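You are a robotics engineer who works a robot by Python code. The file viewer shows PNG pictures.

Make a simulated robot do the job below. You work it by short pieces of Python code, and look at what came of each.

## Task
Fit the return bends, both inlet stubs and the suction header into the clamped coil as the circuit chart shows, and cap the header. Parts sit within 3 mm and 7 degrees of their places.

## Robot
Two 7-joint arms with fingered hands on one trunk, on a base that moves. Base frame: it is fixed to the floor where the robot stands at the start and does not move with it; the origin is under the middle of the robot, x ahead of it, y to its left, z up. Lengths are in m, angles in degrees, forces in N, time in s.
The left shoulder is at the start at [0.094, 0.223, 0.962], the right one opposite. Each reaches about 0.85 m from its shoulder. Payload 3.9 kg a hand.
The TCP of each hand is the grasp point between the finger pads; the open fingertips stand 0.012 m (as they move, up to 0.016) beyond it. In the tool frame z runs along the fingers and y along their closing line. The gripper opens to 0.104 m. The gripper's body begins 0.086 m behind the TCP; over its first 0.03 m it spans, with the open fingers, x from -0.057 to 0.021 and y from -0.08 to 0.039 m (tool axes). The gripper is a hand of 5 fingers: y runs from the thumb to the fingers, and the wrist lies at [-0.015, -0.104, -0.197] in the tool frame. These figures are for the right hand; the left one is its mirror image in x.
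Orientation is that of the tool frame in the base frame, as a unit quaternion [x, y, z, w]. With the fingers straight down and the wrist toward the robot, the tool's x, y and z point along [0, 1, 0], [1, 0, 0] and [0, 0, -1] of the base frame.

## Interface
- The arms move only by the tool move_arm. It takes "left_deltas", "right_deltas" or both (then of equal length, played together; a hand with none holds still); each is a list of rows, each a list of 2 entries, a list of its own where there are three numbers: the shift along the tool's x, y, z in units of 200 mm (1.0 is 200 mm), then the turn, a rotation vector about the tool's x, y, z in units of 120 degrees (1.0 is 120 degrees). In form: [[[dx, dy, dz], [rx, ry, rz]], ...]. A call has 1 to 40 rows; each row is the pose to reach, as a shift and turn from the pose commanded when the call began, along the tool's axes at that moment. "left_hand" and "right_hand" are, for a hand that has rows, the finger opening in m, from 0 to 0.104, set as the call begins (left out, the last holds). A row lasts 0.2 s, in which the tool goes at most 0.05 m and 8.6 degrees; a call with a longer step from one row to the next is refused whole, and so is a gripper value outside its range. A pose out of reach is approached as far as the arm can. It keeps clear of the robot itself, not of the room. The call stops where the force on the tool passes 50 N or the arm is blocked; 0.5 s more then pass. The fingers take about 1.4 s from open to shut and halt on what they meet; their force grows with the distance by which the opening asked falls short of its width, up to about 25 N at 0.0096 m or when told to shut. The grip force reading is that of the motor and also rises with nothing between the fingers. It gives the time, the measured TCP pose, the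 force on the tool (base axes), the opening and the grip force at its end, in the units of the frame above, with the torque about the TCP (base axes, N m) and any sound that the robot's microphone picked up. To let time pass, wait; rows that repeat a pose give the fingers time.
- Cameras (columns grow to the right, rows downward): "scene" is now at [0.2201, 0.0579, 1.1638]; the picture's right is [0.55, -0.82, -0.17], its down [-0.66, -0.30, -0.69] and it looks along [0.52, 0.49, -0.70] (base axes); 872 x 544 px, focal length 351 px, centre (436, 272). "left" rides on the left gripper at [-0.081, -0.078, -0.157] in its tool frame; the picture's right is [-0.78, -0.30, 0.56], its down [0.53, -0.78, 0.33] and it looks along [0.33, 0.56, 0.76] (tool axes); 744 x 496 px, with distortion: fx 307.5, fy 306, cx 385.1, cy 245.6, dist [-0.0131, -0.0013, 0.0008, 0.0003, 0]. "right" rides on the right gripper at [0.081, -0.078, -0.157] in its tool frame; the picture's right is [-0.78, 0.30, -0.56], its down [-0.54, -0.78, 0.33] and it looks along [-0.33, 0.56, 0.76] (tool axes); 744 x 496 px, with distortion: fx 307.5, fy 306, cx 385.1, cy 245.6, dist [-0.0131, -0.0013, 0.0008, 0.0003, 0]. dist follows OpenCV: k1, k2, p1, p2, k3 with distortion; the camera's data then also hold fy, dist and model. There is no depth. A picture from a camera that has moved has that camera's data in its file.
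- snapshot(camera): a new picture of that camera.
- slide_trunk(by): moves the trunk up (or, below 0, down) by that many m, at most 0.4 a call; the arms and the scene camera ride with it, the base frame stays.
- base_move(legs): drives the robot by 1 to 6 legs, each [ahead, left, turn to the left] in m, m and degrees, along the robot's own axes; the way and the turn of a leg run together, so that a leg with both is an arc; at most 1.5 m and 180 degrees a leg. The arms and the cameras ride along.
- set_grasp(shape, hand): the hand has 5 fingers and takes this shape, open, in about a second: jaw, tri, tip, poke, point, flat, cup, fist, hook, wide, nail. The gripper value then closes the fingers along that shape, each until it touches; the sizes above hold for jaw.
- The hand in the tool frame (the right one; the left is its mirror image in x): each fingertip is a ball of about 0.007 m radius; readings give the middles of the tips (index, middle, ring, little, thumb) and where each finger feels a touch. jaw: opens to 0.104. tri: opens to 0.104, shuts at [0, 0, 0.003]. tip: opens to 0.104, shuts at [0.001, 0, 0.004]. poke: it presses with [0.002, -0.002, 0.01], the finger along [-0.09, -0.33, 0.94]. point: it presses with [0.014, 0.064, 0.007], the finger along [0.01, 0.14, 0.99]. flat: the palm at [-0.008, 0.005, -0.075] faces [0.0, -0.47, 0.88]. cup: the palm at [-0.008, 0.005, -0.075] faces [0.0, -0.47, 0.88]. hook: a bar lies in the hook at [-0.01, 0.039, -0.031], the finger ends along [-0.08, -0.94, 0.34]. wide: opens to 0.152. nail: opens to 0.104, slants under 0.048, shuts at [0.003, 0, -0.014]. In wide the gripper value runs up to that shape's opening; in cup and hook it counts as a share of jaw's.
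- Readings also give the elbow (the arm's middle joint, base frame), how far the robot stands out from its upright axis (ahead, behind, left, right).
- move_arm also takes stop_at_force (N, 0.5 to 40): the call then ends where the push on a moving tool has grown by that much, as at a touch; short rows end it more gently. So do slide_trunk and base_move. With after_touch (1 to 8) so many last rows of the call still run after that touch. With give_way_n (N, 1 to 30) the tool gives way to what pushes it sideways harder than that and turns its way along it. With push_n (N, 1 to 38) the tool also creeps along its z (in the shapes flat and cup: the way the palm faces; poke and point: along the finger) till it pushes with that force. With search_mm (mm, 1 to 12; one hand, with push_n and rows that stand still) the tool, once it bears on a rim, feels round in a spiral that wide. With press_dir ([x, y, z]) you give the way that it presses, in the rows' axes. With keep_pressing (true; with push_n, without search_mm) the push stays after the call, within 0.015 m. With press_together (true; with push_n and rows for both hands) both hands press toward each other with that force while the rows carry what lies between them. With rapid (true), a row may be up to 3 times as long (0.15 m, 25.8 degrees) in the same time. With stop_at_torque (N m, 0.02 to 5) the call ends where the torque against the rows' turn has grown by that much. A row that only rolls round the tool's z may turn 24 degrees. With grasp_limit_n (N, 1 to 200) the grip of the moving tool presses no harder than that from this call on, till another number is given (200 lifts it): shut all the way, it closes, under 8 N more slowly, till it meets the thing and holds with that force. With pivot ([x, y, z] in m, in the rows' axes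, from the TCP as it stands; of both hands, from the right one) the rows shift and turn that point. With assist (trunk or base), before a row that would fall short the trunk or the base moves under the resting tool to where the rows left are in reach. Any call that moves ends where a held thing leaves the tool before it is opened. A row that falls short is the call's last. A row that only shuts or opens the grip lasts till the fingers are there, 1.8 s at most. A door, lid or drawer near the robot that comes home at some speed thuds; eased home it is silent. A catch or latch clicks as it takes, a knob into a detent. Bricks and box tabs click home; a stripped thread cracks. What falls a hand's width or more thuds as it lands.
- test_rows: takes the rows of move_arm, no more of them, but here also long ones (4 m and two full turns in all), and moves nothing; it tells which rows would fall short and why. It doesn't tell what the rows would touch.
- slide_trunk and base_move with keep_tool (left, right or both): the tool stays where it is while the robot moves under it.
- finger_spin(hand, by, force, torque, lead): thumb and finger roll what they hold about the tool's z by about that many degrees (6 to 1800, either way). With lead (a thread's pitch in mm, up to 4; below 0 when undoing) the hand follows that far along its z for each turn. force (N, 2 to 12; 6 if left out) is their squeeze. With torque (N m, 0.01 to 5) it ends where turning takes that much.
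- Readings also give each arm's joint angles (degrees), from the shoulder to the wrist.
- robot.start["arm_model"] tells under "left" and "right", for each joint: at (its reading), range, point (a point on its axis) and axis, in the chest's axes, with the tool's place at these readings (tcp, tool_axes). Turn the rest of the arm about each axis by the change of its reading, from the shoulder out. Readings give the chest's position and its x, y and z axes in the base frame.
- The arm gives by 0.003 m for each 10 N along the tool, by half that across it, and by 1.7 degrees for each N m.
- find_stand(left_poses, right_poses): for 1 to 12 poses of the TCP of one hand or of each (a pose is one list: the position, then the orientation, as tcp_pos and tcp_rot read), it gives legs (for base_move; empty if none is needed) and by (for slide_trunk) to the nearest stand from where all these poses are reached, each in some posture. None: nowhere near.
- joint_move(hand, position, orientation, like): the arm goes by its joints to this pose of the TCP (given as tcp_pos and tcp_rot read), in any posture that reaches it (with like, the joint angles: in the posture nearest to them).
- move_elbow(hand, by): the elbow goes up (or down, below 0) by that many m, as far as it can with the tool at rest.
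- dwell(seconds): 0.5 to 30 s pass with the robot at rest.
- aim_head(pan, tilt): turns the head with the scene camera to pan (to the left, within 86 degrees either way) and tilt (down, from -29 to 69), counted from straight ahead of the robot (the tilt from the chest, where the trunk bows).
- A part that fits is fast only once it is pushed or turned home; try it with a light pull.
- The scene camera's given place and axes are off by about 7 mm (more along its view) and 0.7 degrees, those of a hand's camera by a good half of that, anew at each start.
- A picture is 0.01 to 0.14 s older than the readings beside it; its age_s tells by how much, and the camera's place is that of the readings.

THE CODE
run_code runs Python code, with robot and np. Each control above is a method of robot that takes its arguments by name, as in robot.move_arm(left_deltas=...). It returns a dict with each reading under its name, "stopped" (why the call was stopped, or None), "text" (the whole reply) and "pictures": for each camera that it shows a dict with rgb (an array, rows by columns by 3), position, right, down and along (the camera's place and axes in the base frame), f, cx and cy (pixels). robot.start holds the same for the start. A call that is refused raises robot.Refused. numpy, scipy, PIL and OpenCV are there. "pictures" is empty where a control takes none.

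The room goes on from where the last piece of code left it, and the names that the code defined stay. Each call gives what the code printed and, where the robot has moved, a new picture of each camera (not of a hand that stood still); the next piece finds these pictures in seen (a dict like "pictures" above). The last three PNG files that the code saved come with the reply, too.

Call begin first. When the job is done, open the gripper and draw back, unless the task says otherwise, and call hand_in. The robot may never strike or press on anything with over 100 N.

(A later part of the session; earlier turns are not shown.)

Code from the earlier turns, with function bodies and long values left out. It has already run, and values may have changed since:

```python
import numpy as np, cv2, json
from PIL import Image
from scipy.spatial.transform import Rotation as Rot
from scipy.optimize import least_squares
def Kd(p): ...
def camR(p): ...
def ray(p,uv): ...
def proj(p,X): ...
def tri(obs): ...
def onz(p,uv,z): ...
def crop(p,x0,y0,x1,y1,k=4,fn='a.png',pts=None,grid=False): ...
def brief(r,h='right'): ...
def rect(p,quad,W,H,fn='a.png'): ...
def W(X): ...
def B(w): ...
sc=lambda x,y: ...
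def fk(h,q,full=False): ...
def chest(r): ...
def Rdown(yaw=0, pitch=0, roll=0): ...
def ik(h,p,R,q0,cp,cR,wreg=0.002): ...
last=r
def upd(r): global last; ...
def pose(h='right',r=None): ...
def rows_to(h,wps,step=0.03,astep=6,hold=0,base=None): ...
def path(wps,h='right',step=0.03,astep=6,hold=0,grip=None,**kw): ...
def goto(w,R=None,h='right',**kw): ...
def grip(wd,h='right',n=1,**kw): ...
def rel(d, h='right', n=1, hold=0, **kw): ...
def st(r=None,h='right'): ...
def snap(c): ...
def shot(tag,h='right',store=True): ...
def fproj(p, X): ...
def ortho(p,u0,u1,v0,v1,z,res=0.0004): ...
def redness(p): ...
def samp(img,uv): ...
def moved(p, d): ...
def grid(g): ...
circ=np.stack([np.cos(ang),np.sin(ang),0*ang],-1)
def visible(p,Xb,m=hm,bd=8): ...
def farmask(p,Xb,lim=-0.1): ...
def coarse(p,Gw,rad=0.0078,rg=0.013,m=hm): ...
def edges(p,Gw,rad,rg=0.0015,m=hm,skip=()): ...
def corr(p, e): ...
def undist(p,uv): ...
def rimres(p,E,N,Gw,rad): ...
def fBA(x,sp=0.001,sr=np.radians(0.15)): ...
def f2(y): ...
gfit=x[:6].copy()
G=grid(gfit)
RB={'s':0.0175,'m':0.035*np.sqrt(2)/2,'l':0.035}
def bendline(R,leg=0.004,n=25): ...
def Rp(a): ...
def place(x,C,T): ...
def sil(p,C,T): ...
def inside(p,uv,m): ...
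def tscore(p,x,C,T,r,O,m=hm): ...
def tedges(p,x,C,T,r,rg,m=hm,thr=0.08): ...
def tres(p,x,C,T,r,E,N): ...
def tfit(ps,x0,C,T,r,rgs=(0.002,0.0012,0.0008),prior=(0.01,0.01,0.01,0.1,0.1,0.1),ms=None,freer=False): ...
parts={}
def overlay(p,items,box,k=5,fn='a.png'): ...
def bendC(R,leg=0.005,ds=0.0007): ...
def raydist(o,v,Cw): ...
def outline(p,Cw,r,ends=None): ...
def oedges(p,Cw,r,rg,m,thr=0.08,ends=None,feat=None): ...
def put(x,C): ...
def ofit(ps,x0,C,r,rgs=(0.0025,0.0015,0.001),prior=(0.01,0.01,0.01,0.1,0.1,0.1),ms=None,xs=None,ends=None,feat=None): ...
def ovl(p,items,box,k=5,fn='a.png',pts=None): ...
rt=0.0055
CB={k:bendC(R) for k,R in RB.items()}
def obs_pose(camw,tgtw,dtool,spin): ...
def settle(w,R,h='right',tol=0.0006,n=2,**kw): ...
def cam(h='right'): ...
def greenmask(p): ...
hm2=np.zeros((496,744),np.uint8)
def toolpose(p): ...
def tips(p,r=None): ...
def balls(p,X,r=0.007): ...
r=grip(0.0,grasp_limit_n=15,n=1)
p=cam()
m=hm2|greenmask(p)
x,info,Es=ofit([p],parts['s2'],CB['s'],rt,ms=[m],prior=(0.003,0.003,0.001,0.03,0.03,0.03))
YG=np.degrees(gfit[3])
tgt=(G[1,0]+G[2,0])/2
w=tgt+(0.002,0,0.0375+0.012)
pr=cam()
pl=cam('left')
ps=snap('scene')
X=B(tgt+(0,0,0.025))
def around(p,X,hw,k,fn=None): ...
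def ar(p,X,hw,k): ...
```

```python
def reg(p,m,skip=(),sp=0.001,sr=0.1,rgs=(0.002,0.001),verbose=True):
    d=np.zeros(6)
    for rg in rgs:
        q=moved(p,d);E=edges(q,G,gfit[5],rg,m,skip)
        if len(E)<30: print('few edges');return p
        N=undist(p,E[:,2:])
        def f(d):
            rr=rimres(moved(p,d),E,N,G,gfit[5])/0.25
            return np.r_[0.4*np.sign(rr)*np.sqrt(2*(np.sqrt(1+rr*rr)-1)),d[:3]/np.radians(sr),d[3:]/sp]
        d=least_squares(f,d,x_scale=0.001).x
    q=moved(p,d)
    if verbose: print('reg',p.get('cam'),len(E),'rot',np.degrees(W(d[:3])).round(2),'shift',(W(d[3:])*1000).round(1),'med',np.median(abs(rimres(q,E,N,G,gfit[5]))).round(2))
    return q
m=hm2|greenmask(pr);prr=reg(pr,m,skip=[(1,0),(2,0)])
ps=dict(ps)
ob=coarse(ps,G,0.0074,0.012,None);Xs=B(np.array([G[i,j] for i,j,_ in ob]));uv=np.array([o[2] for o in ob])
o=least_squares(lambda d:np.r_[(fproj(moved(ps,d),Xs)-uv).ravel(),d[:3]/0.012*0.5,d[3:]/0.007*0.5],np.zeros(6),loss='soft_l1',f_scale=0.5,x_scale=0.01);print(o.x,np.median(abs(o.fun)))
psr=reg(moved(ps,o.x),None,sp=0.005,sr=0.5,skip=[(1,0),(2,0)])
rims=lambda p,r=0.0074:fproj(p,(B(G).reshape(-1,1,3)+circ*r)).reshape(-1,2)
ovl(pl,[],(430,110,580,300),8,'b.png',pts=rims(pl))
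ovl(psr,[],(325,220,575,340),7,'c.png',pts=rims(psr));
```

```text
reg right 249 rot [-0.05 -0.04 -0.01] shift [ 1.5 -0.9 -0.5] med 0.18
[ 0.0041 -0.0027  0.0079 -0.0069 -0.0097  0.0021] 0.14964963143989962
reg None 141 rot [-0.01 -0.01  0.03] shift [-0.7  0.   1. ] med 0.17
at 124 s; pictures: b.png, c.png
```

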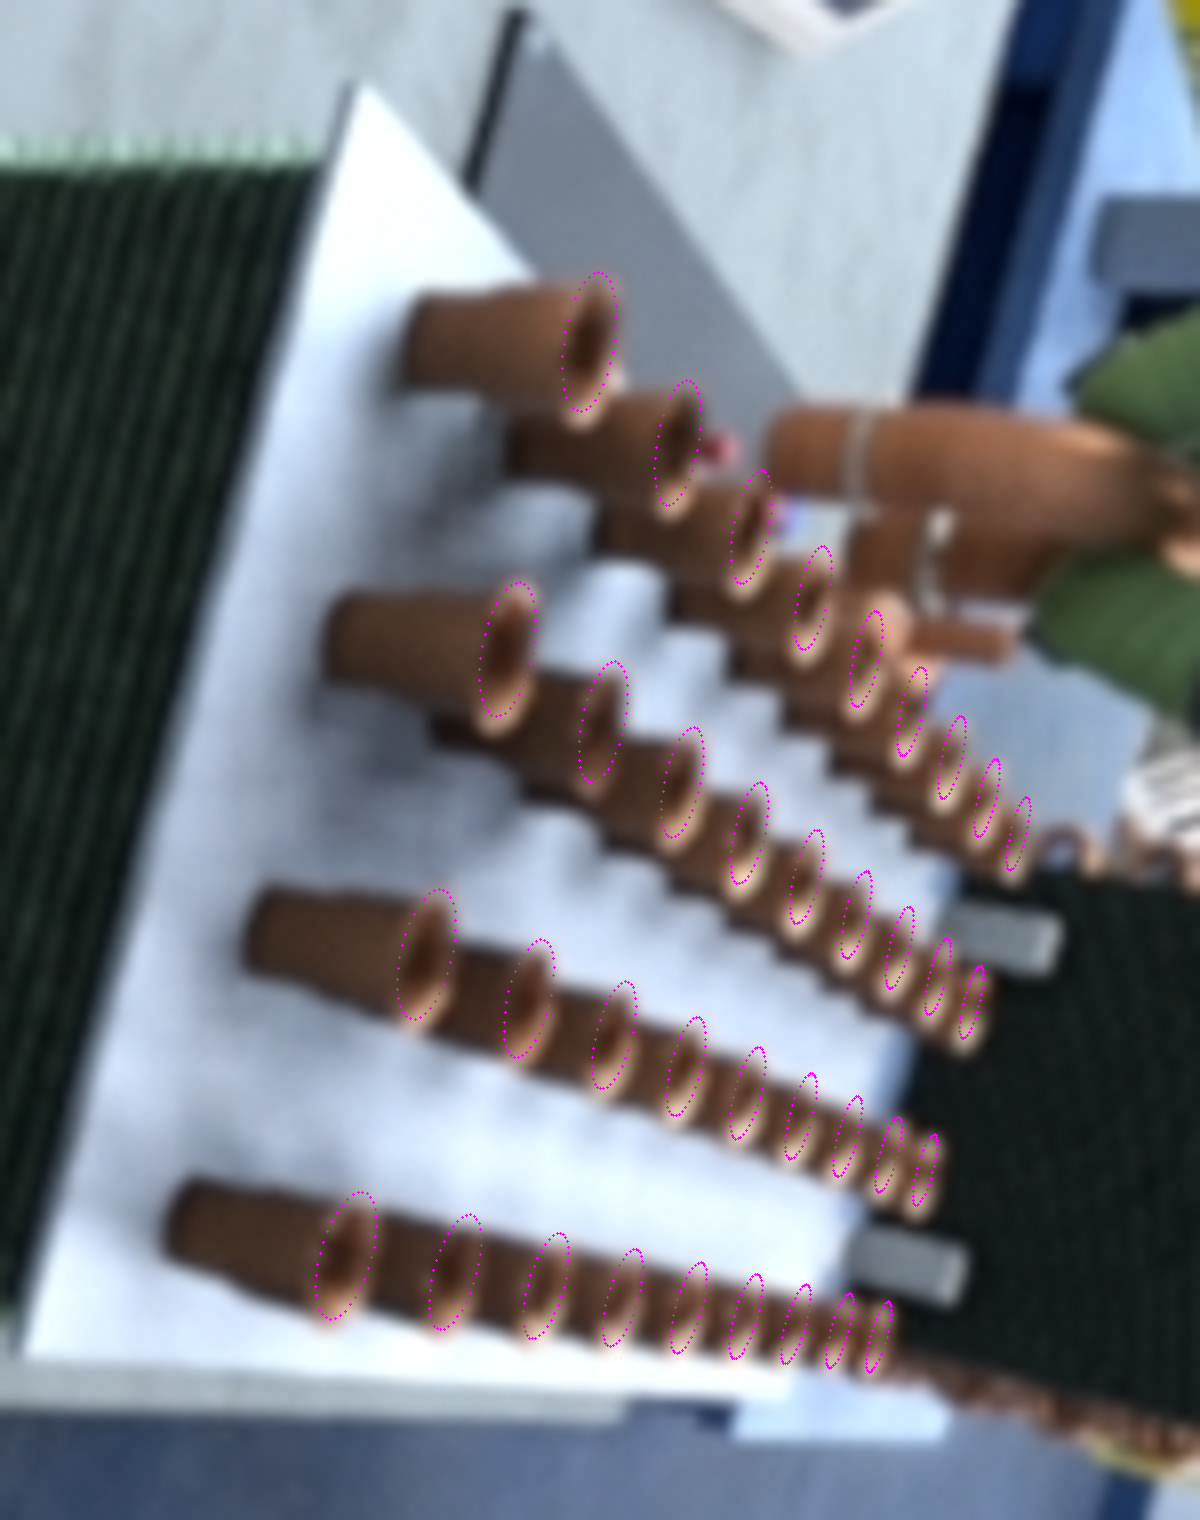

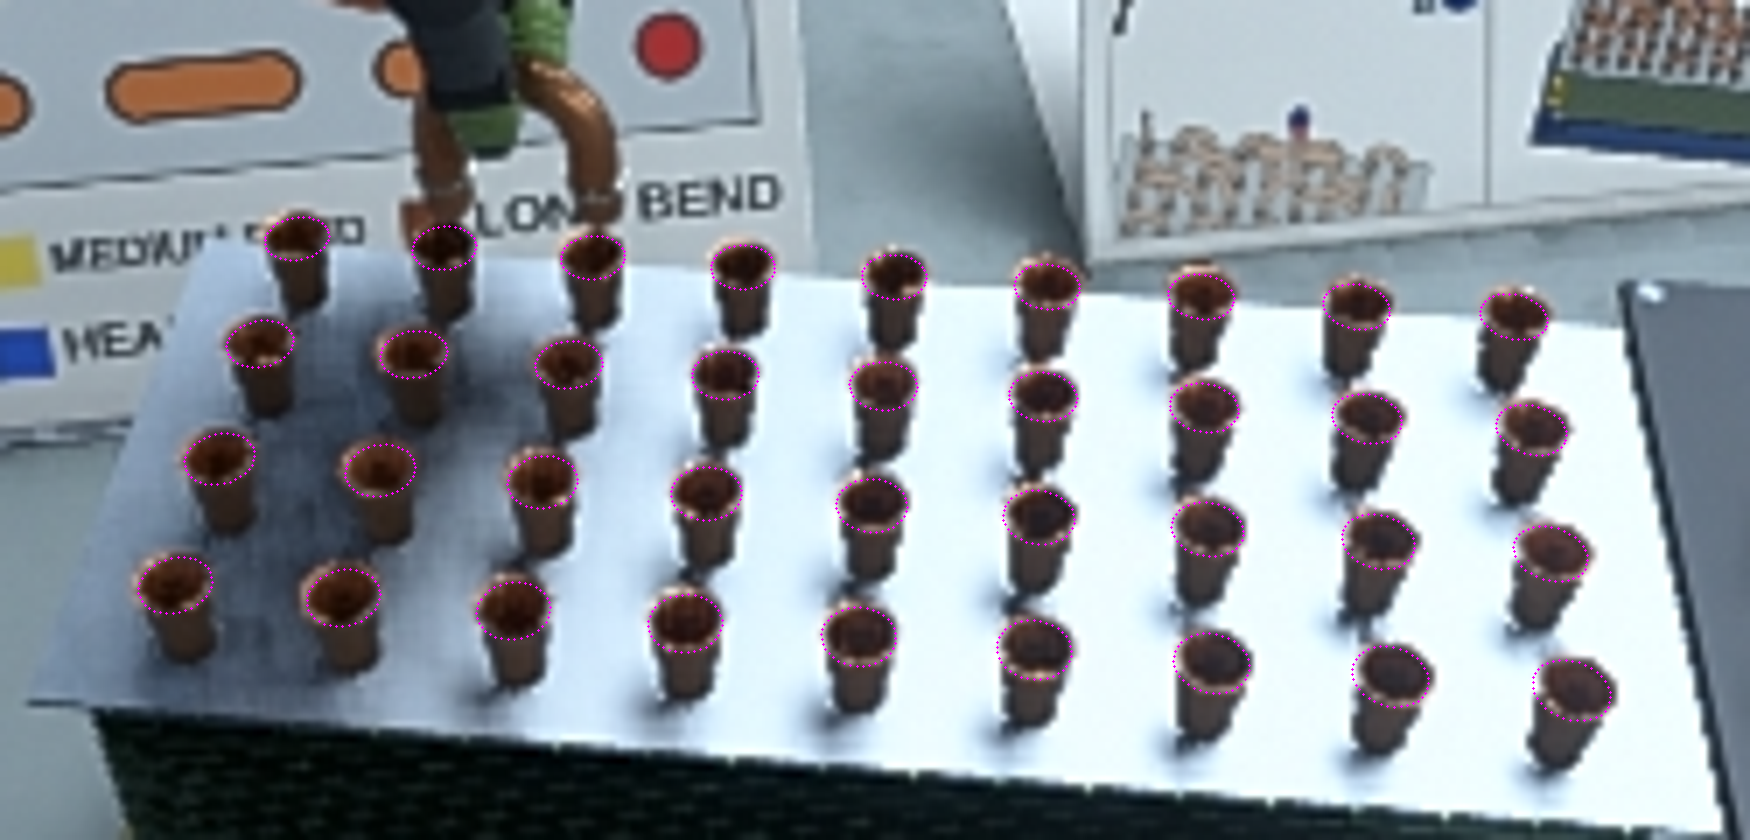

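```python
EL=np.array([1.25/306,0.1/306,0,0,0,0])
plc=corr(pl,EL);print(fproj(plc,B(G[1,0]))-fproj(pl,B(G[1,0])))
LEG=0.020
CH={k:bendC(R,leg=0.015) for k,R in RB.items()}
def legs(x,R): return W(put(x,np.array([(0,R,-R-LEG),(0,-R,-R-LEG)])))
tp=W(pose()[0]);x0=np.r_[tp+(-0.001,0,0),0,0,gfit[3]]
for ps_,ms_ in(([prr],[m]),([prr,plc],[m,greenmask(pl)])):
    x,info,Es=ofit(ps_,x0,CH['s'],rt,ms=ms_,prior=(0.003,0.003,0.002,0.07,0.07,0.03))
    print('apex-tcp',((x[:3]-tp)*1000).round(1),np.degrees(x[3:]).round(1),info,'legs',((legs(x,RB['s'])-G[[1,2],0])*1000).round(1))
def ringpts(x,R,d,r=0.0055): return np.vstack([put(x,np.array([0,sg*R,-R-d])+circ*r) for sg in(1,-1)])
def tile(p,X,hw,k,items=(),pts=None,rot=0):
    x,y=np.round(fproj(p,X)).astype(int);return np.rot90(ovl(p,items,(x-hw,y-hw,x+hw,y+hw),k,None,pts),rot)
tl=[]
for p,hw,k,ro in((prr,54,6,0),(plc,36,9,1),(psr,27,12,0)):
    tl.append(tile(p,X,hw,k,[(put(x,CH['s']),rt)],fproj(p,np.vstack([ringpts(x,RB['s'],LEG),(B(G[[1,2],0])[:,None]+circ*0.0074).reshape(-1,3)])),ro))
Image.fromarray(np.hstack(tl)).save('a.png')
```

```text
[-0.2503  1.3379]
apex-tcp [-0.6 -0.8 -0.6] [-3.8  1.6 -0.5] [(53, 0.1)] legs [[ 0.8 -3.2 11.2]
 [ 0.4 -3.1 13.5]]
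apex-tcp [-0.6 -1.3 -1. ] [-3.7 -0.4 -0.7] [(55, 0.1), (26, 0.26)] legs [[ 2.2 -3.6 10.8]
 [ 1.6 -3.6 13.1]]
at 124 s; pictures: a.png
```

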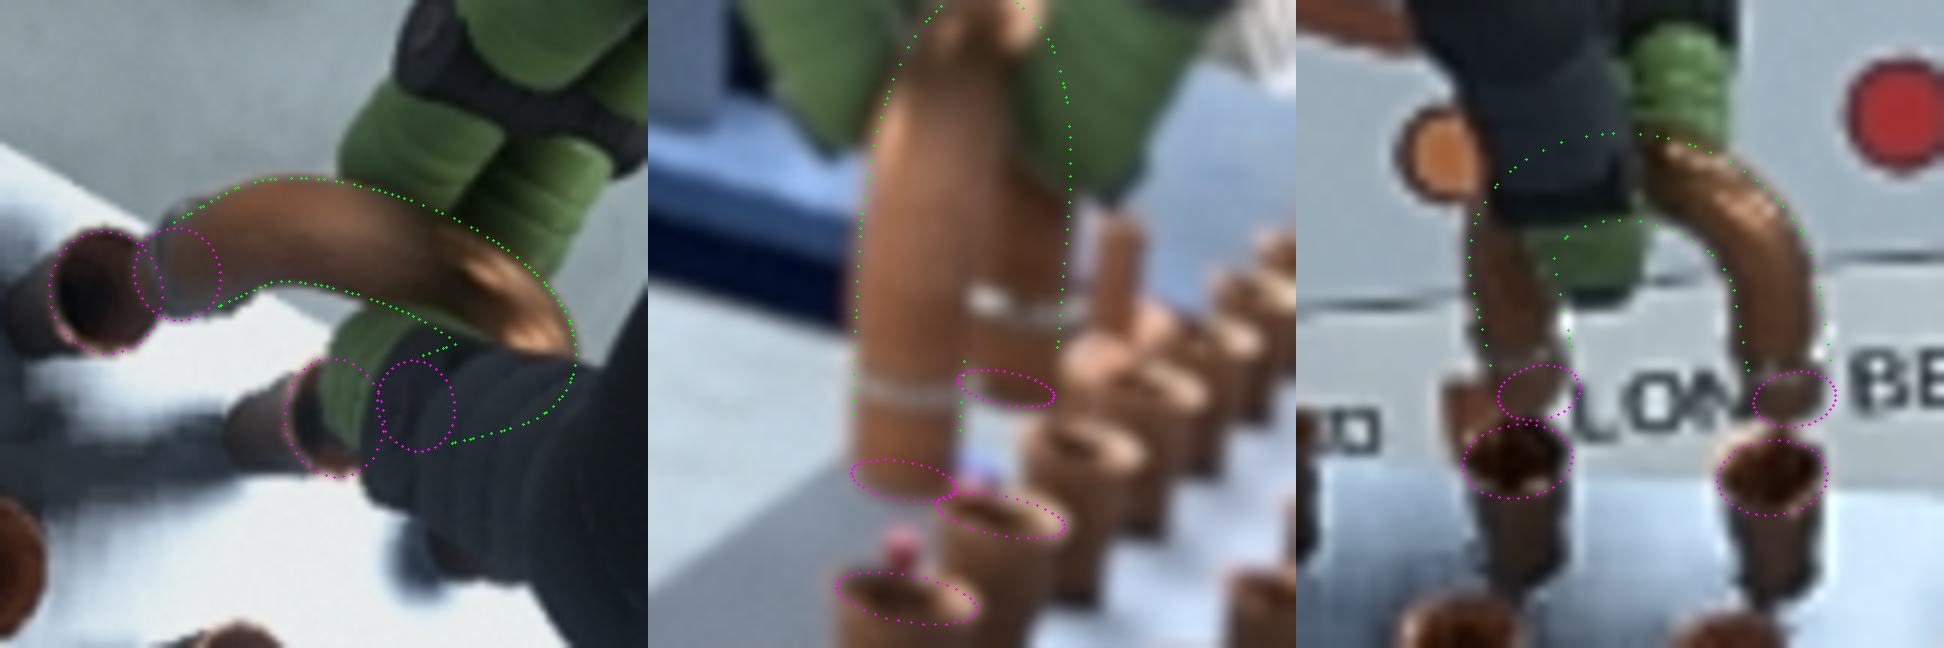

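```python
def handspheres(r=None):
    r=r or last;t,R=pose('right',r);f=np.array(r['right_fingertips']);S=[]
    def cap(a,b,ra,rb):
        for s_ in np.linspace(0,1,8): S.append(np.r_[t+R@(a+(b-a)*s_),ra+(rb-ra)*s_])
    a=f[4];b=a+(0,-0.012,-0.02);c=b+(0,-0.016,-0.045);cap(a,b,0.008,0.0105);cap(b,c,0.0105,0.016)
    for i in(0,1):
        a=f[i];b=a+(0,0.011,-0.018);cap(a,b,0.007,0.008);cap(b,b+(0,0.008,-0.03),0.008,0.009)
    return np.array(S)
OCC=None
def oedges(p,Cw,r,rg,m,thr=0.08,ends=None,feat=None):
    if ((Cw-p['position'])@camR(p))[:,2].min()<0.03 or not inside(p,fproj(p,Cw),m).any(): return np.zeros((0,2))
    Q,n,idx=outline(p,Cw,r,ends);red=(feat or redness)(p)
    if OCC is not None:
        o=p['position'];dist=np.linalg.norm(Q-o,axis=1);v=(Q-o)/dist[:,None]
        hit=(raydist(o,v,OCC[:,:3])<OCC[:,3]+0.001)&(np.linalg.norm(OCC[:,:3]-o,axis=1)[None]<dist[:,None]+0.002)
        Q,n=Q[~hit.any(1)],n[~hit.any(1)]
    if not len(Q): return np.zeros((0,2))
    px=np.linalg.norm(Q[0]-p['position'])/p['f']
    t=np.arange(-rg,rg+1e-9,0.0001);d=0.6*px
    P3=Q[:,None]+n[:,None]*t[None,:,None]
    g=samp(red,fproj(p,P3-n[:,None]*d))-samp(red,fproj(p,P3+n[:,None]*d));k=g.argmax(1);I=np.arange(len(Q));X=P3[I,k];uv=fproj(p,X)
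    ok=(k>0)&(k<len(t)-1)&(g.max(1)>thr)&inside(p,uv,m)
    ok&=samp(red,fproj(p,X+n*1.5*px))<0.5*samp(red,fproj(p,X-n*1.5*px))
    return uv[ok]
OCC=handspheres()
for ps_,ms_ in(([prr,psr],[None,None]),([prr,plc,psr],[None,None,None])):
    x,info,Es=ofit(ps_,x0,CH['s'],rt,ms=ms_,prior=(0.003,0.003,0.002,0.07,0.07,0.03),rgs=(0.003,0.002,0.0015))
    print('apex-tcp',((x[:3]-tp)*1000).round(1),np.degrees(x[3:]).round(1),info,'legs',((legs(x,RB['s'])-G[[1,2],0])*1000).round(1))
tl=[]
for (p,hw,k,ro),E in zip(((prr,54,6,0),(plc,36,9,1),(psr,27,12,0)),Es):
    tl.append(tile(p,X,hw,k,[(put(x,CH['s']),rt)],np.vstack([E,fproj(p,np.vstack([ringpts(x,RB['s'],LEG),(B(G[[1,2],0])[:,None]+circ*0.0074).reshape(-1,3)]))]),ro))
Image.fromarray(np.hstack(tl)).save('a.png')
```

```text
apex-tcp [-0.4 -1.5 -1. ] [-3.   1.3 -1.2] [(68, 0.12), (36, 0.48)] legs [[ 1.4 -3.3 11. ]
 [ 0.5 -3.3 12.8]]
apex-tcp [-0.5 -1.5 -0.9] [-3.   0.  -0.8] [(60, 0.16), (42, 0.36), (34, 0.57)] legs [[ 2.1 -3.3 11.1]
 [ 1.4 -3.3 13. ]]
at 124 s; pictures: a.png
```

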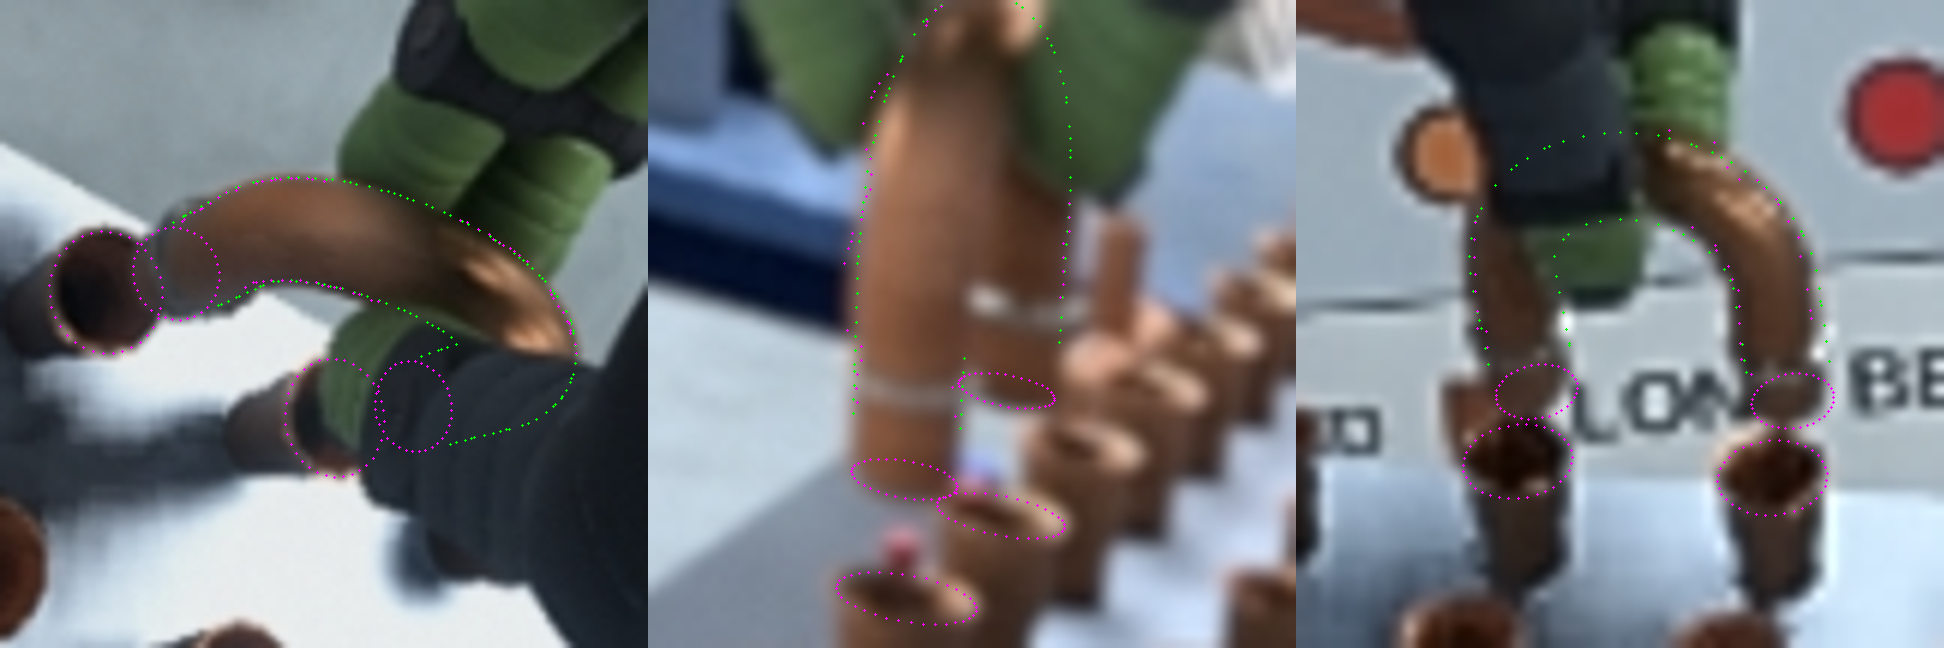

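```python
def retarget(x,xd):
    t,R=pose();D=Rp(xd[3:6])@Rp(x[3:6]).T
    return W(B(xd[:3])+D@(t-B(x[:3]))),D@R
ES=np.r_[Rot.from_matrix(camR(ps).T@camR(psr)).as_rotvec(),camR(ps).T@(psr['position']-ps['position'])]
def three(skip=(),verbose=True):
    pr=cam();pl=corr(cam('left'),EL);ps=corr(dict(snap('scene')),ES);ps['cam']='scene'
    return reg(pr,hm2|greenmask(pr),skip=skip,verbose=verbose),pl,reg(ps,None,skip=skip,sp=0.002,sr=0.15,verbose=verbose)
def show3(P3,X,items,pts3=None,Es=None,fn='a.png',hw=(54,36,27)):
    tl=[]
    for i,(p,h,ro) in enumerate(zip(P3,hw,(0,1,0))):
        pp=[np.zeros((0,2))]
        if pts3 is not None: pp.append(fproj(p,pts3))
        if Es is not None: pp.append(Es[i])
        t=tile(p,X,h,int(round(324/h)),items,np.vstack(pp),ro);tl.append(cv2.resize(np.ascontiguousarray(t),(648,648)))
    o=np.hstack(tl)
    if fn: Image.fromarray(o).save(fn)
    return o
def socks(ij): return np.array([G[i,j] for i,j in ij])
def rimpts(ij): return (B(socks(ij))[:,None]+circ*0.0074).reshape(-1,3)
x[3]=np.radians(-2.4)
xd=np.r_[tgt+(0,0,0.0375+0.003),0,0,gfit[3]]
w,R=retarget(x,xd);goto(w,R,step=0.004,hold=3);st()
P3=three(skip=[(1,0),(2,0)]);OCC=handspheres()
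x,info,Es=ofit(P3,xd,CH['s'],rt,ms=[None]*3,prior=(0.003,0.003,0.002,0.07,0.07,0.03),rgs=(0.003,0.002,0.0015))
print(np.degrees(x[3:]).round(1),info,'legs',((legs(x,RB['s'])-G[[1,2],0])*1000).round(1))
show3(P3,B(tgt+(0,0,0.015)),[(put(x,CH['s']),rt)],np.vstack([ringpts(x,RB['s'],LEG),rimpts([(1,0),(2,0)])]));
```

```text
t 124.9 W [0.6847 0.7669 1.0033] pitch/roll/yaw [0.2 2.6 1.3] F [ 0.6 -0.1 -0.1] T [0.0, 0.01, 0.02] w 0.0071 gf 14.9 q [ 110    2 -100   85   70  -76   88]
reg right 239 rot [-0.1  -0.01 -0.06] shift [0.  0.3 0. ] med 0.16
reg scene 127 rot [ 0.02 -0.01 -0.01] shift [-0.2 -0.   0.1] med 0.16
[ 1.8  2.3 -1.8] [(64, 0.22), (33, 0.54), (32, 0.57)] legs [[-1.3  0.5  4.1]
 [-2.6  0.6  3. ]]
at 125 s; pictures: scene, right, a.png
```

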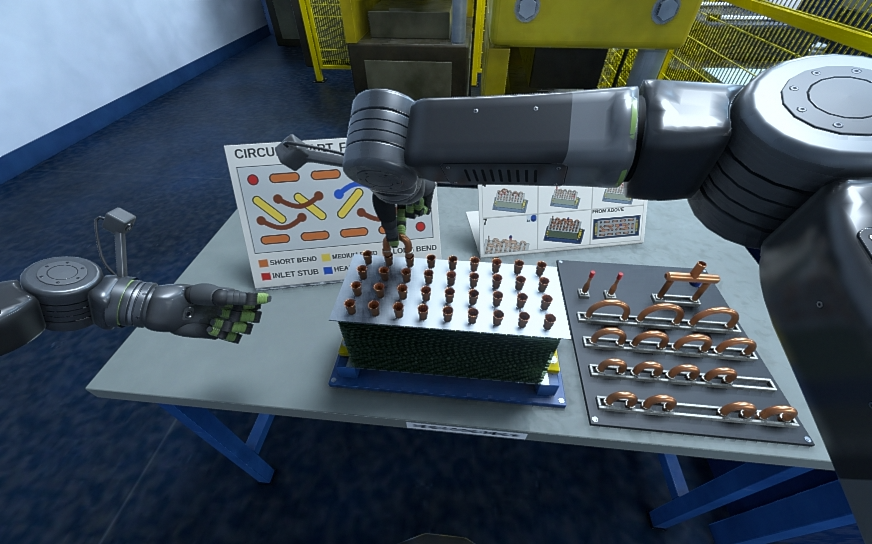

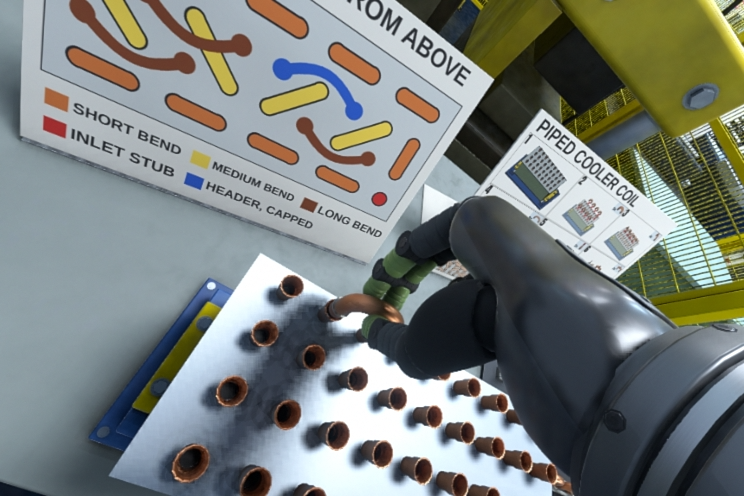

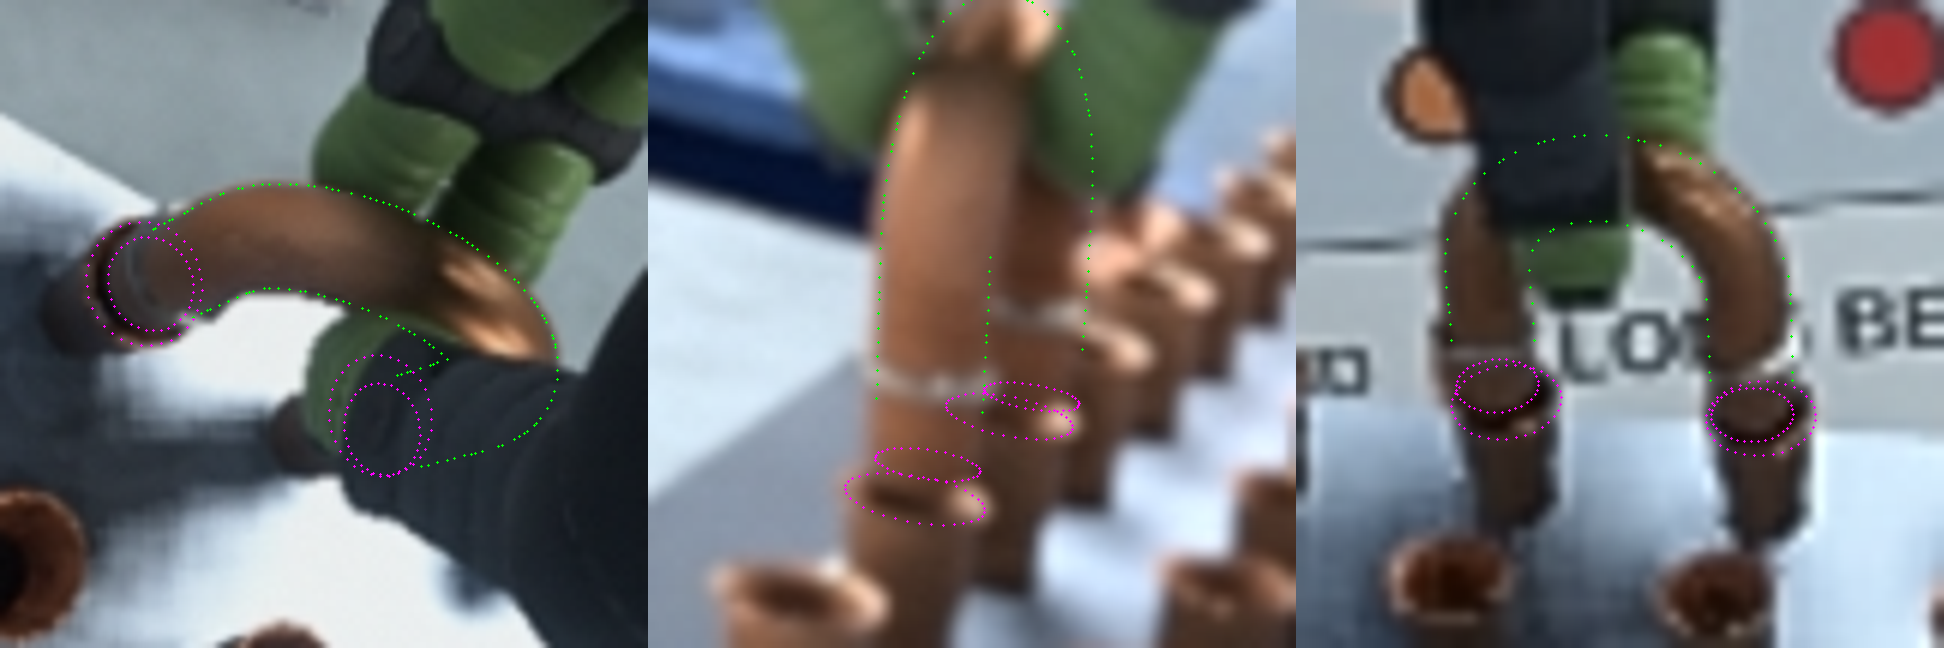

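```python
rel((0.0011,-0.0003,0),hold=2);st()
def mf(h='right'): return W(np.array(last.get(h+'_mean force',last[h+'_force']))).round(1)
for i in range(8):
    r=rel((0,0,-0.002),n=1,hold=2,stop_at_force=6);print(W(pose()[0]),mf(),last['right_torque'],last['right_gripper_width'],[l for l in r['text'].split('\n') if 'sound' in l.lower() or 'heard' in l.lower()])
    if r['stopped'] or mf()[2]>4: break
P3=three(skip=[(1,0),(2,0)])
show3(P3,B(tgt+(0,0,0.015)),[]);
```

```text
t 125.6 W [0.685  0.766  1.0022] pitch/roll/yaw [0.2 2.6 1.3] F [0.4 0.1 0. ] T [-0.03, 0.01, -0.01] w 0.0071 gf 15.1 q [ 110    2 -100   85   70  -76   88]
[0.6836 0.7665 1.0012] [-0.  -0.1  0.3] [0.06, 0.02, 0.01] 0.0079 []
[0.6839 0.7655 0.9984] [-0.   0.2  0.4] [-0.01, -0.04, 0.05] 0.0076 []
[0.6835 0.7657 0.9966] [0.1 0.6 1.2] [0.04, -0.01, 0.05] 0.0078 []
[0.6834 0.7649 0.9937] [ 0.8 -0.1  0.2] [0.01, -0.02, 0.04] 0.0076 []
[0.6851 0.7652 0.9915] [ 0.3 -0.3  0.6] [-0.04, 0.01, 0.05] 0.0076 []
[0.6836 0.7657 0.9912] [ 0.6 -0.1 -0. ] [-0.03, -0.05, 0.02] 0.0073 []
[0.6836 0.7668 0.9889] [0.1 0.  0. ] [0.0, -0.02, -0.01] 0.0 []
[0.6839 0.7652 0.9866] [ 0.1  0.2 -0.2] [-0.03, -0.01, 0.01] 0.0 []
reg right 210 rot [-0.1   0.   -0.12] shift [-0.2 -0.8 -1.1] med 0.18
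reg scene 148 rot [-0.    0.01 -0.01] shift [-0.2  0.1  0.1] med 0.18
at 133 s; pictures: scene, right, a.png
```

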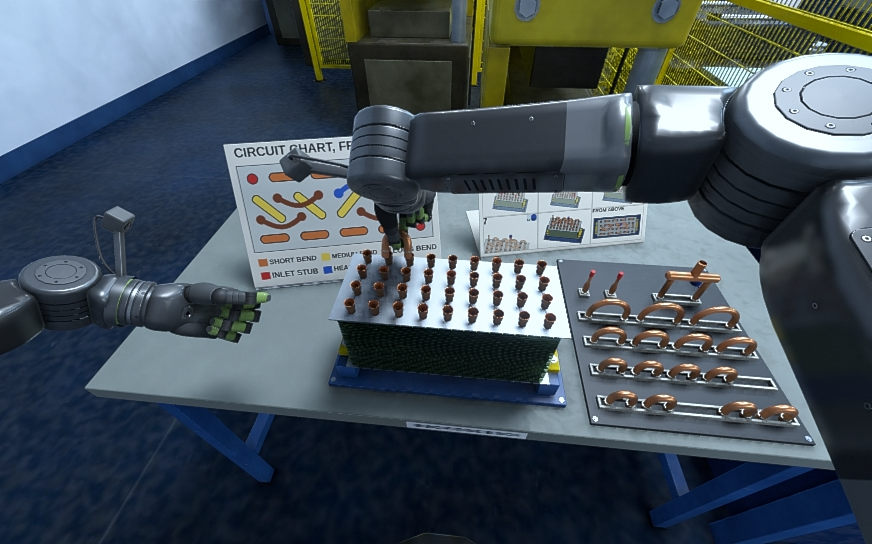

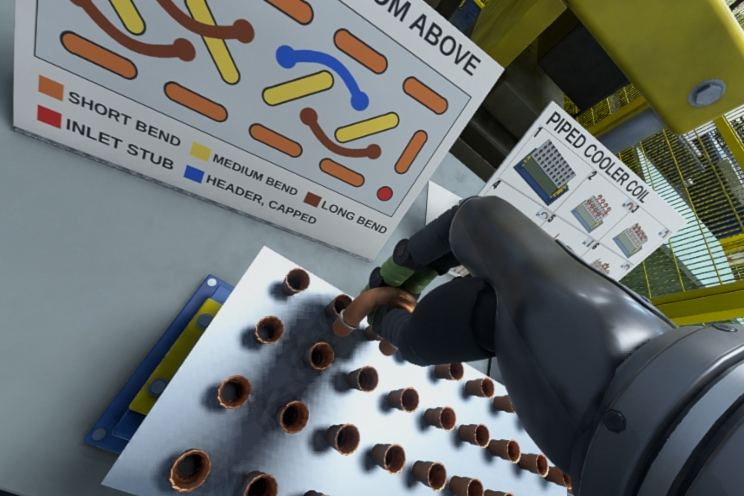

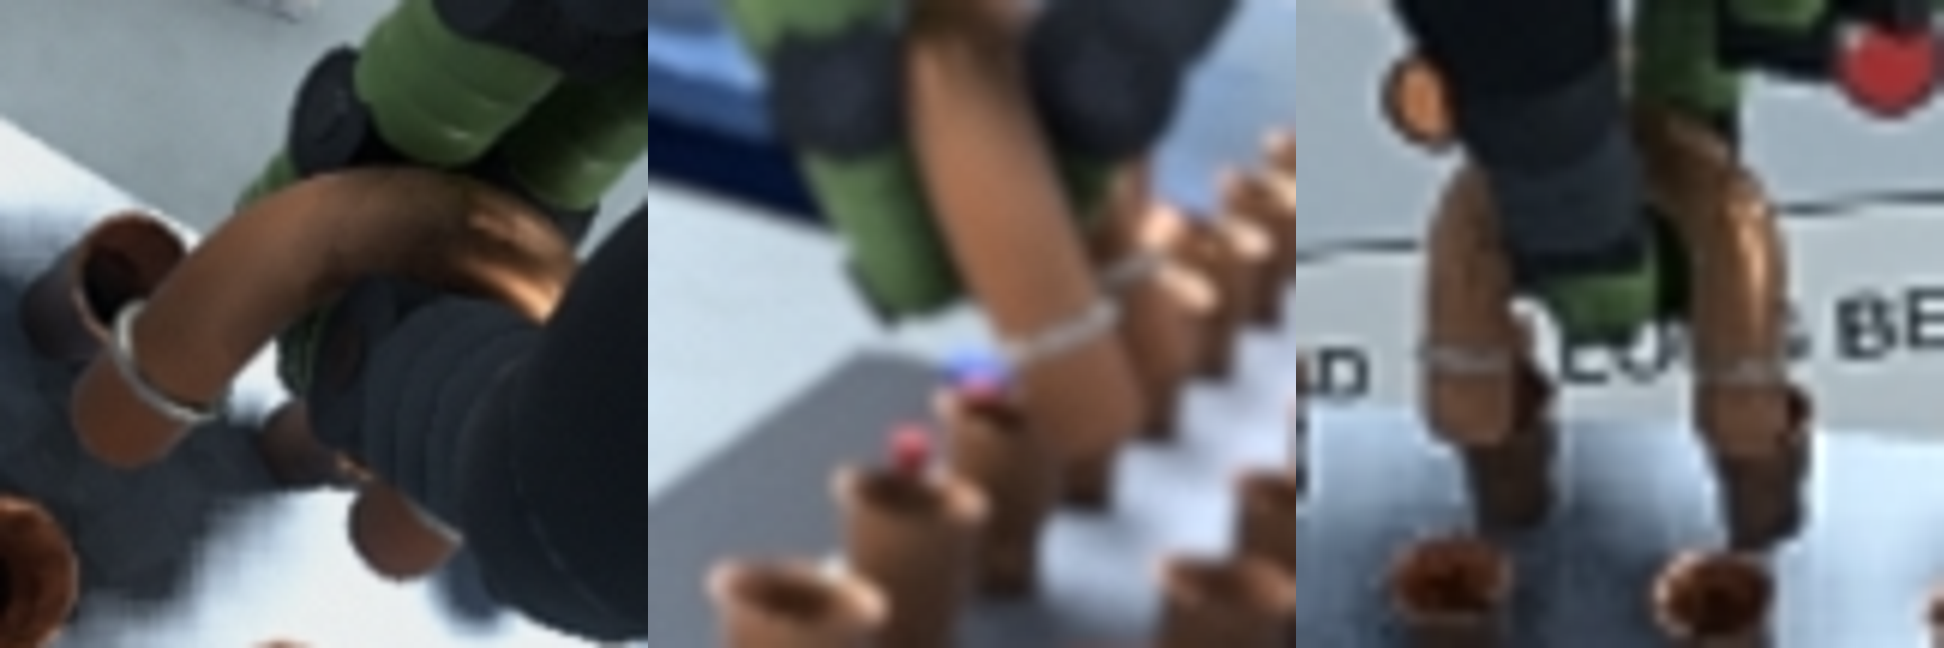

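```python
print(last['text'][last['text'].find('right_tcp'):])
OCC=None
tp=W(pose()[0])
x0=np.r_[tp+(0,0,0.018),0,np.radians(25),0]
CF={k:bendC(R,leg=0.018) for k,R in RB.items()}
OCC=handspheres()
best=[]
for dz in(0.012,0.016,0.02):
  for pit in (18,26):
    x0=np.r_[tp+(0.0,0,dz),0,np.radians(pit),0]
    x,info,Es=ofit(P3,x0,CF['s'],rt,ms=[None]*3,prior=(0.01,0.01,0.01,0.1,0.2,0.1),rgs=(0.005,0.003,0.002,0.0015))
    print(((x[:3]-tp)*1000).round(1),np.degrees(x[3:]).round(1),info);best.append((sum(a for a,b in info),x))
x=max(best,key=lambda a:a[0])[1]
show3(P3,B(tgt+(0,0,0.03)),[(put(x,CF['s']),rt)],ringpts(x,RB['s'],LEG),hw=(65,46,36));
Image.fromarray(np.rot90(crop(P3[1],440,110,680,300,6,None))).save('b.png')
```

```text
right_tcp_pos: [0.5678, 0.8549, 0.9866]
right_tcp_rot: [0.646, 0.763, 0.016, -0.016]
right_force: [1.3, 0.7, -0.1]
right_mean force: [0.02, 0.24, -0.25]
right_torque: [-0.03, -0.01, 0.01]
right_gripper_width: 0.0
right_grip_force: 15.1
right_shape: tri
right_fingertips: [[0.0092, 0.0026, 0.0028], [-0.0094, 0.0018, 0.0032], [-0.0248, -0.0068, -0.0629], [-0.0367, -0.0076, -0.0696], [0.0011, -0.0039, 0.0019]]
right_touch: [[0.009, 0.0054, -0.0134], -, -, -, -]
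right_joint angles: [110.8, 1.8, -102.2, 85.7, 70.3, -73.8, 89.5]
right_elbow: [0.4473, 0.5135, 1.2302]
right joints allow a turn about the tool's z of: [70.0, -130.0]
trunk travel left (down, up): [-0.255, 0.137]
robot x, y, heading: [0.0729, 0.6719, 9.1]
stands out: [0.562, 0.391, 0.612, 0.279]
chest position: [0.0618, 0.6729, 1.1418]
chest axes: [[0.986, 0.1521, -0.068], [-0.1526, 0.9883, -0.0024], [0.0668, 0.0128, 0.9977]]
head pan, tilt: [4.9, 42.0]
[ 1.4 -1.9 18.5] [-0.8 35.6 -0.1] [(70, 0.17), (43, 0.41), (47, 0.68)]
[ 1.5 -1.9 18.3] [-1.3 37.3 -1.3] [(71, 0.25), (52, 0.43), (43, 0.51)]
[ 1.5 -1.7 18.4] [-0.7 35.5  0.7] [(81, 0.23), (40, 0.47), (45, 0.64)]
[ 1.5 -2.  18.3] [-1.2 37.2 -1.5] [(75, 0.22), (52, 0.51), (44, 0.52)]
[ 1.5 -2.  18.4] [-1.3 36.9 -1.5] [(81, 0.18), (49, 0.48), (46, 0.57)]
[ 1.4 -1.9 18.5] [-1.7 37.2 -1.8] [(79, 0.21), (52, 0.44), (42, 0.47)]
at 133 s; pictures: a.png, b.png
```

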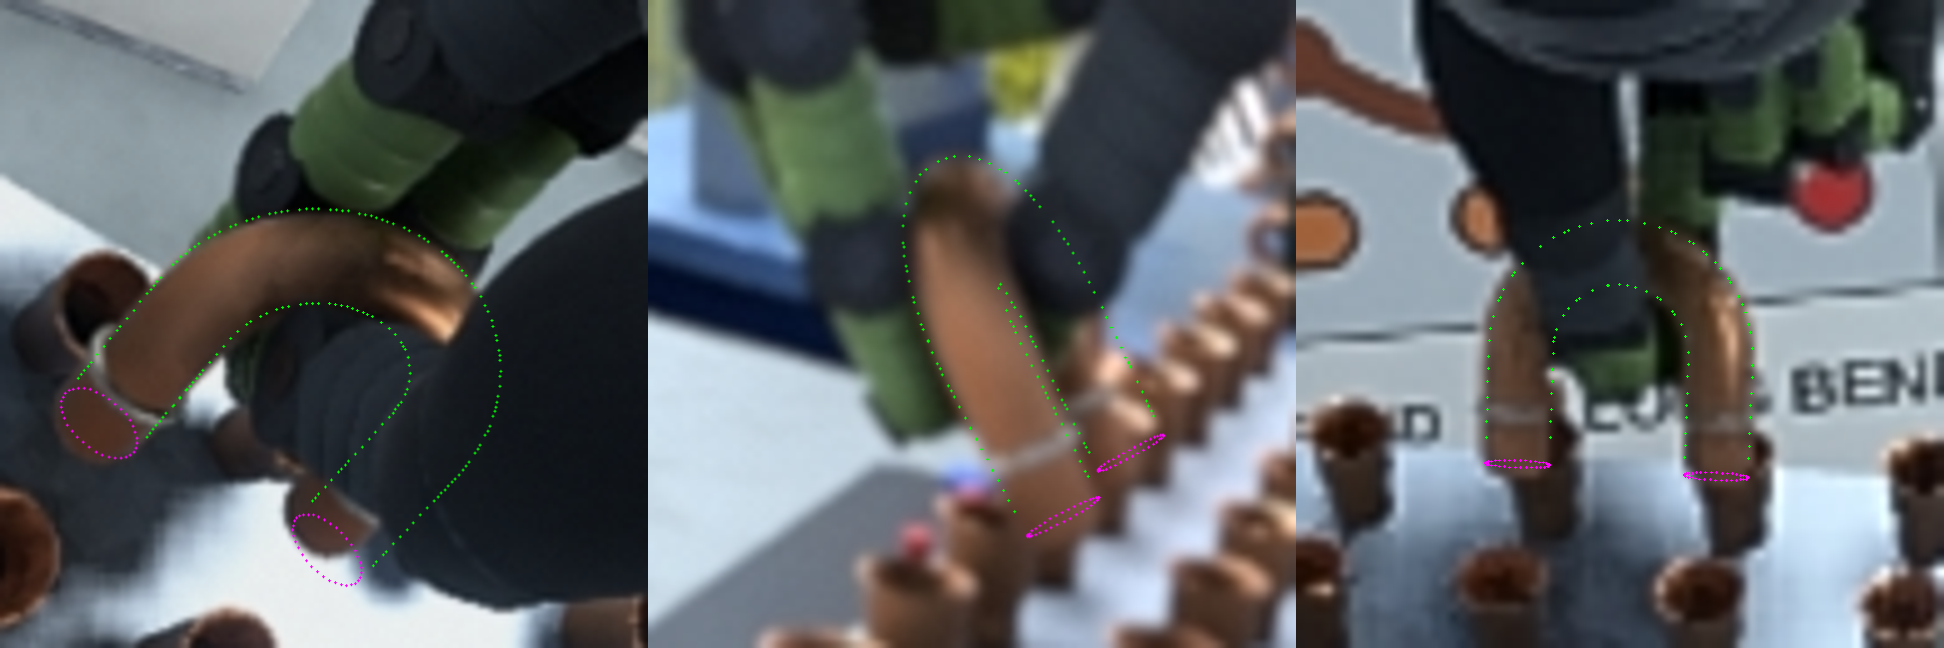

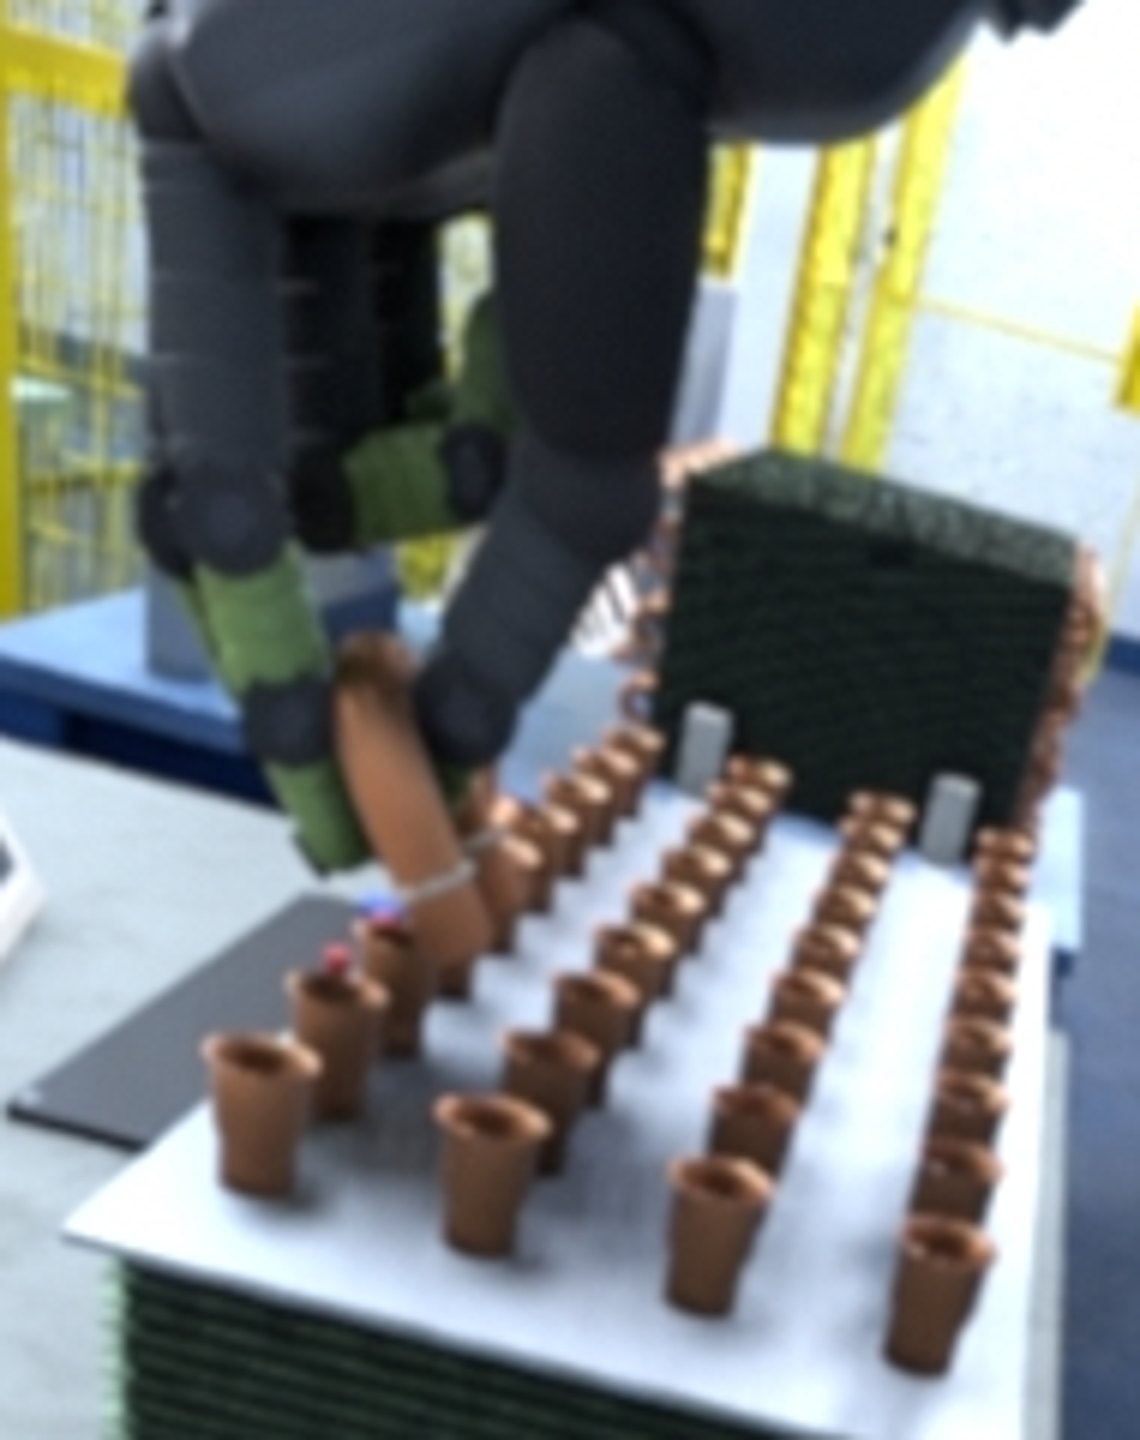

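```python
def true_tcp(p,q):
    # p: corrected camera from readings, q: registered camera
    t,R=pose('right',p['r']);D=camR(q)@camR(p).T
    return W(q['position']+D@(t-p['position'])),D@R
def look(skip=(),verbose=False):
    p=cam();q=reg(p,hm2|greenmask(p),skip=skip,verbose=verbose,sr=0.1);t,R=true_tcp(p,q);return q,t,R
sk=[(1,0),(2,0),(1,1),(2,1)]
q,t0,R0=look(sk);print(t0,W(pose()[0]))
cmd=np.zeros(3)
for d in [(0,0,0.005),(0,0,0.005),(0,0,0.005),(0,0,0.005),(0.001,0,0),(0.001,0,0),(-0.001,0,0),(0,-0.001,0),(0,0.001,0)]:
    rel(d,hold=2);cmd+=d;q,t,R=look(sk)
    print((cmd*1000).round(1),'seen-cmd',((t-t0-cmd)*1000).round(1),'read-cmd',((W(pose()[0])-t0-cmd)*1000).round(1),last['right_touch'][:2])
P3=three(skip=sk)
show3(P3,pose()[0],[],hw=(65,46,36));
```

```text
[0.6835 0.7639 0.9856] [0.6839 0.7652 0.9866]
[0. 0. 5.] seen-cmd [-0.   1.2  2.2] read-cmd [-0.8  1.   2.5] [[0.0084, 0.005, -0.0125], None]
[ 0.  0. 10.] seen-cmd [0.9 3.8 1.2] read-cmd [-0.2  3.1  1.6] [[0.009, 0.0048, -0.0134], None]
[ 0.  0. 15.] seen-cmd [1.4 2.2 1.3] read-cmd [0.5 1.4 1.4] [[0.0089, 0.0048, -0.0132], None]
[ 0.  0. 20.] seen-cmd [ 0.2  1.5 -0.1] read-cmd [0.2 1.5 0.3] [[0.0084, 0.0053, -0.0129], None]
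[ 1.  0. 20.] seen-cmd [0.7 1.2 1.3] read-cmd [0.1 1.2 2.2] [[0.0094, 0.0051, -0.0129], None]
[ 2.  0. 20.] seen-cmd [-0.8  1.1  0.6] read-cmd [0.3 2.2 0.9] [[0.0094, 0.0053, -0.0126], None]
[ 1.  0. 20.] seen-cmd [0.1 1.1 0.6] read-cmd [1.2 2.2 1. ] [[0.0092, 0.0045, -0.0125], None]
[ 1. -1. 20.] seen-cmd [0.9 1.2 0.2] read-cmd [0.9 1.2 0.1] [[0.0093, 0.0049, -0.0129], None]
[ 1.  0. 20.] seen-cmd [-1.7  0.2  0.3] read-cmd [-1.   1.5  1.2] [[0.009, 0.005, -0.0126], None]
reg right 211 rot [-0.11  0.01 -0.09] shift [-0.5 -0.8 -1. ] med 0.16
reg scene 99 rot [-0.01 -0.01  0.  ] shift [-0.2 -0.   0.2] med 0.16
at 140 s; pictures: scene, right, a.png
```

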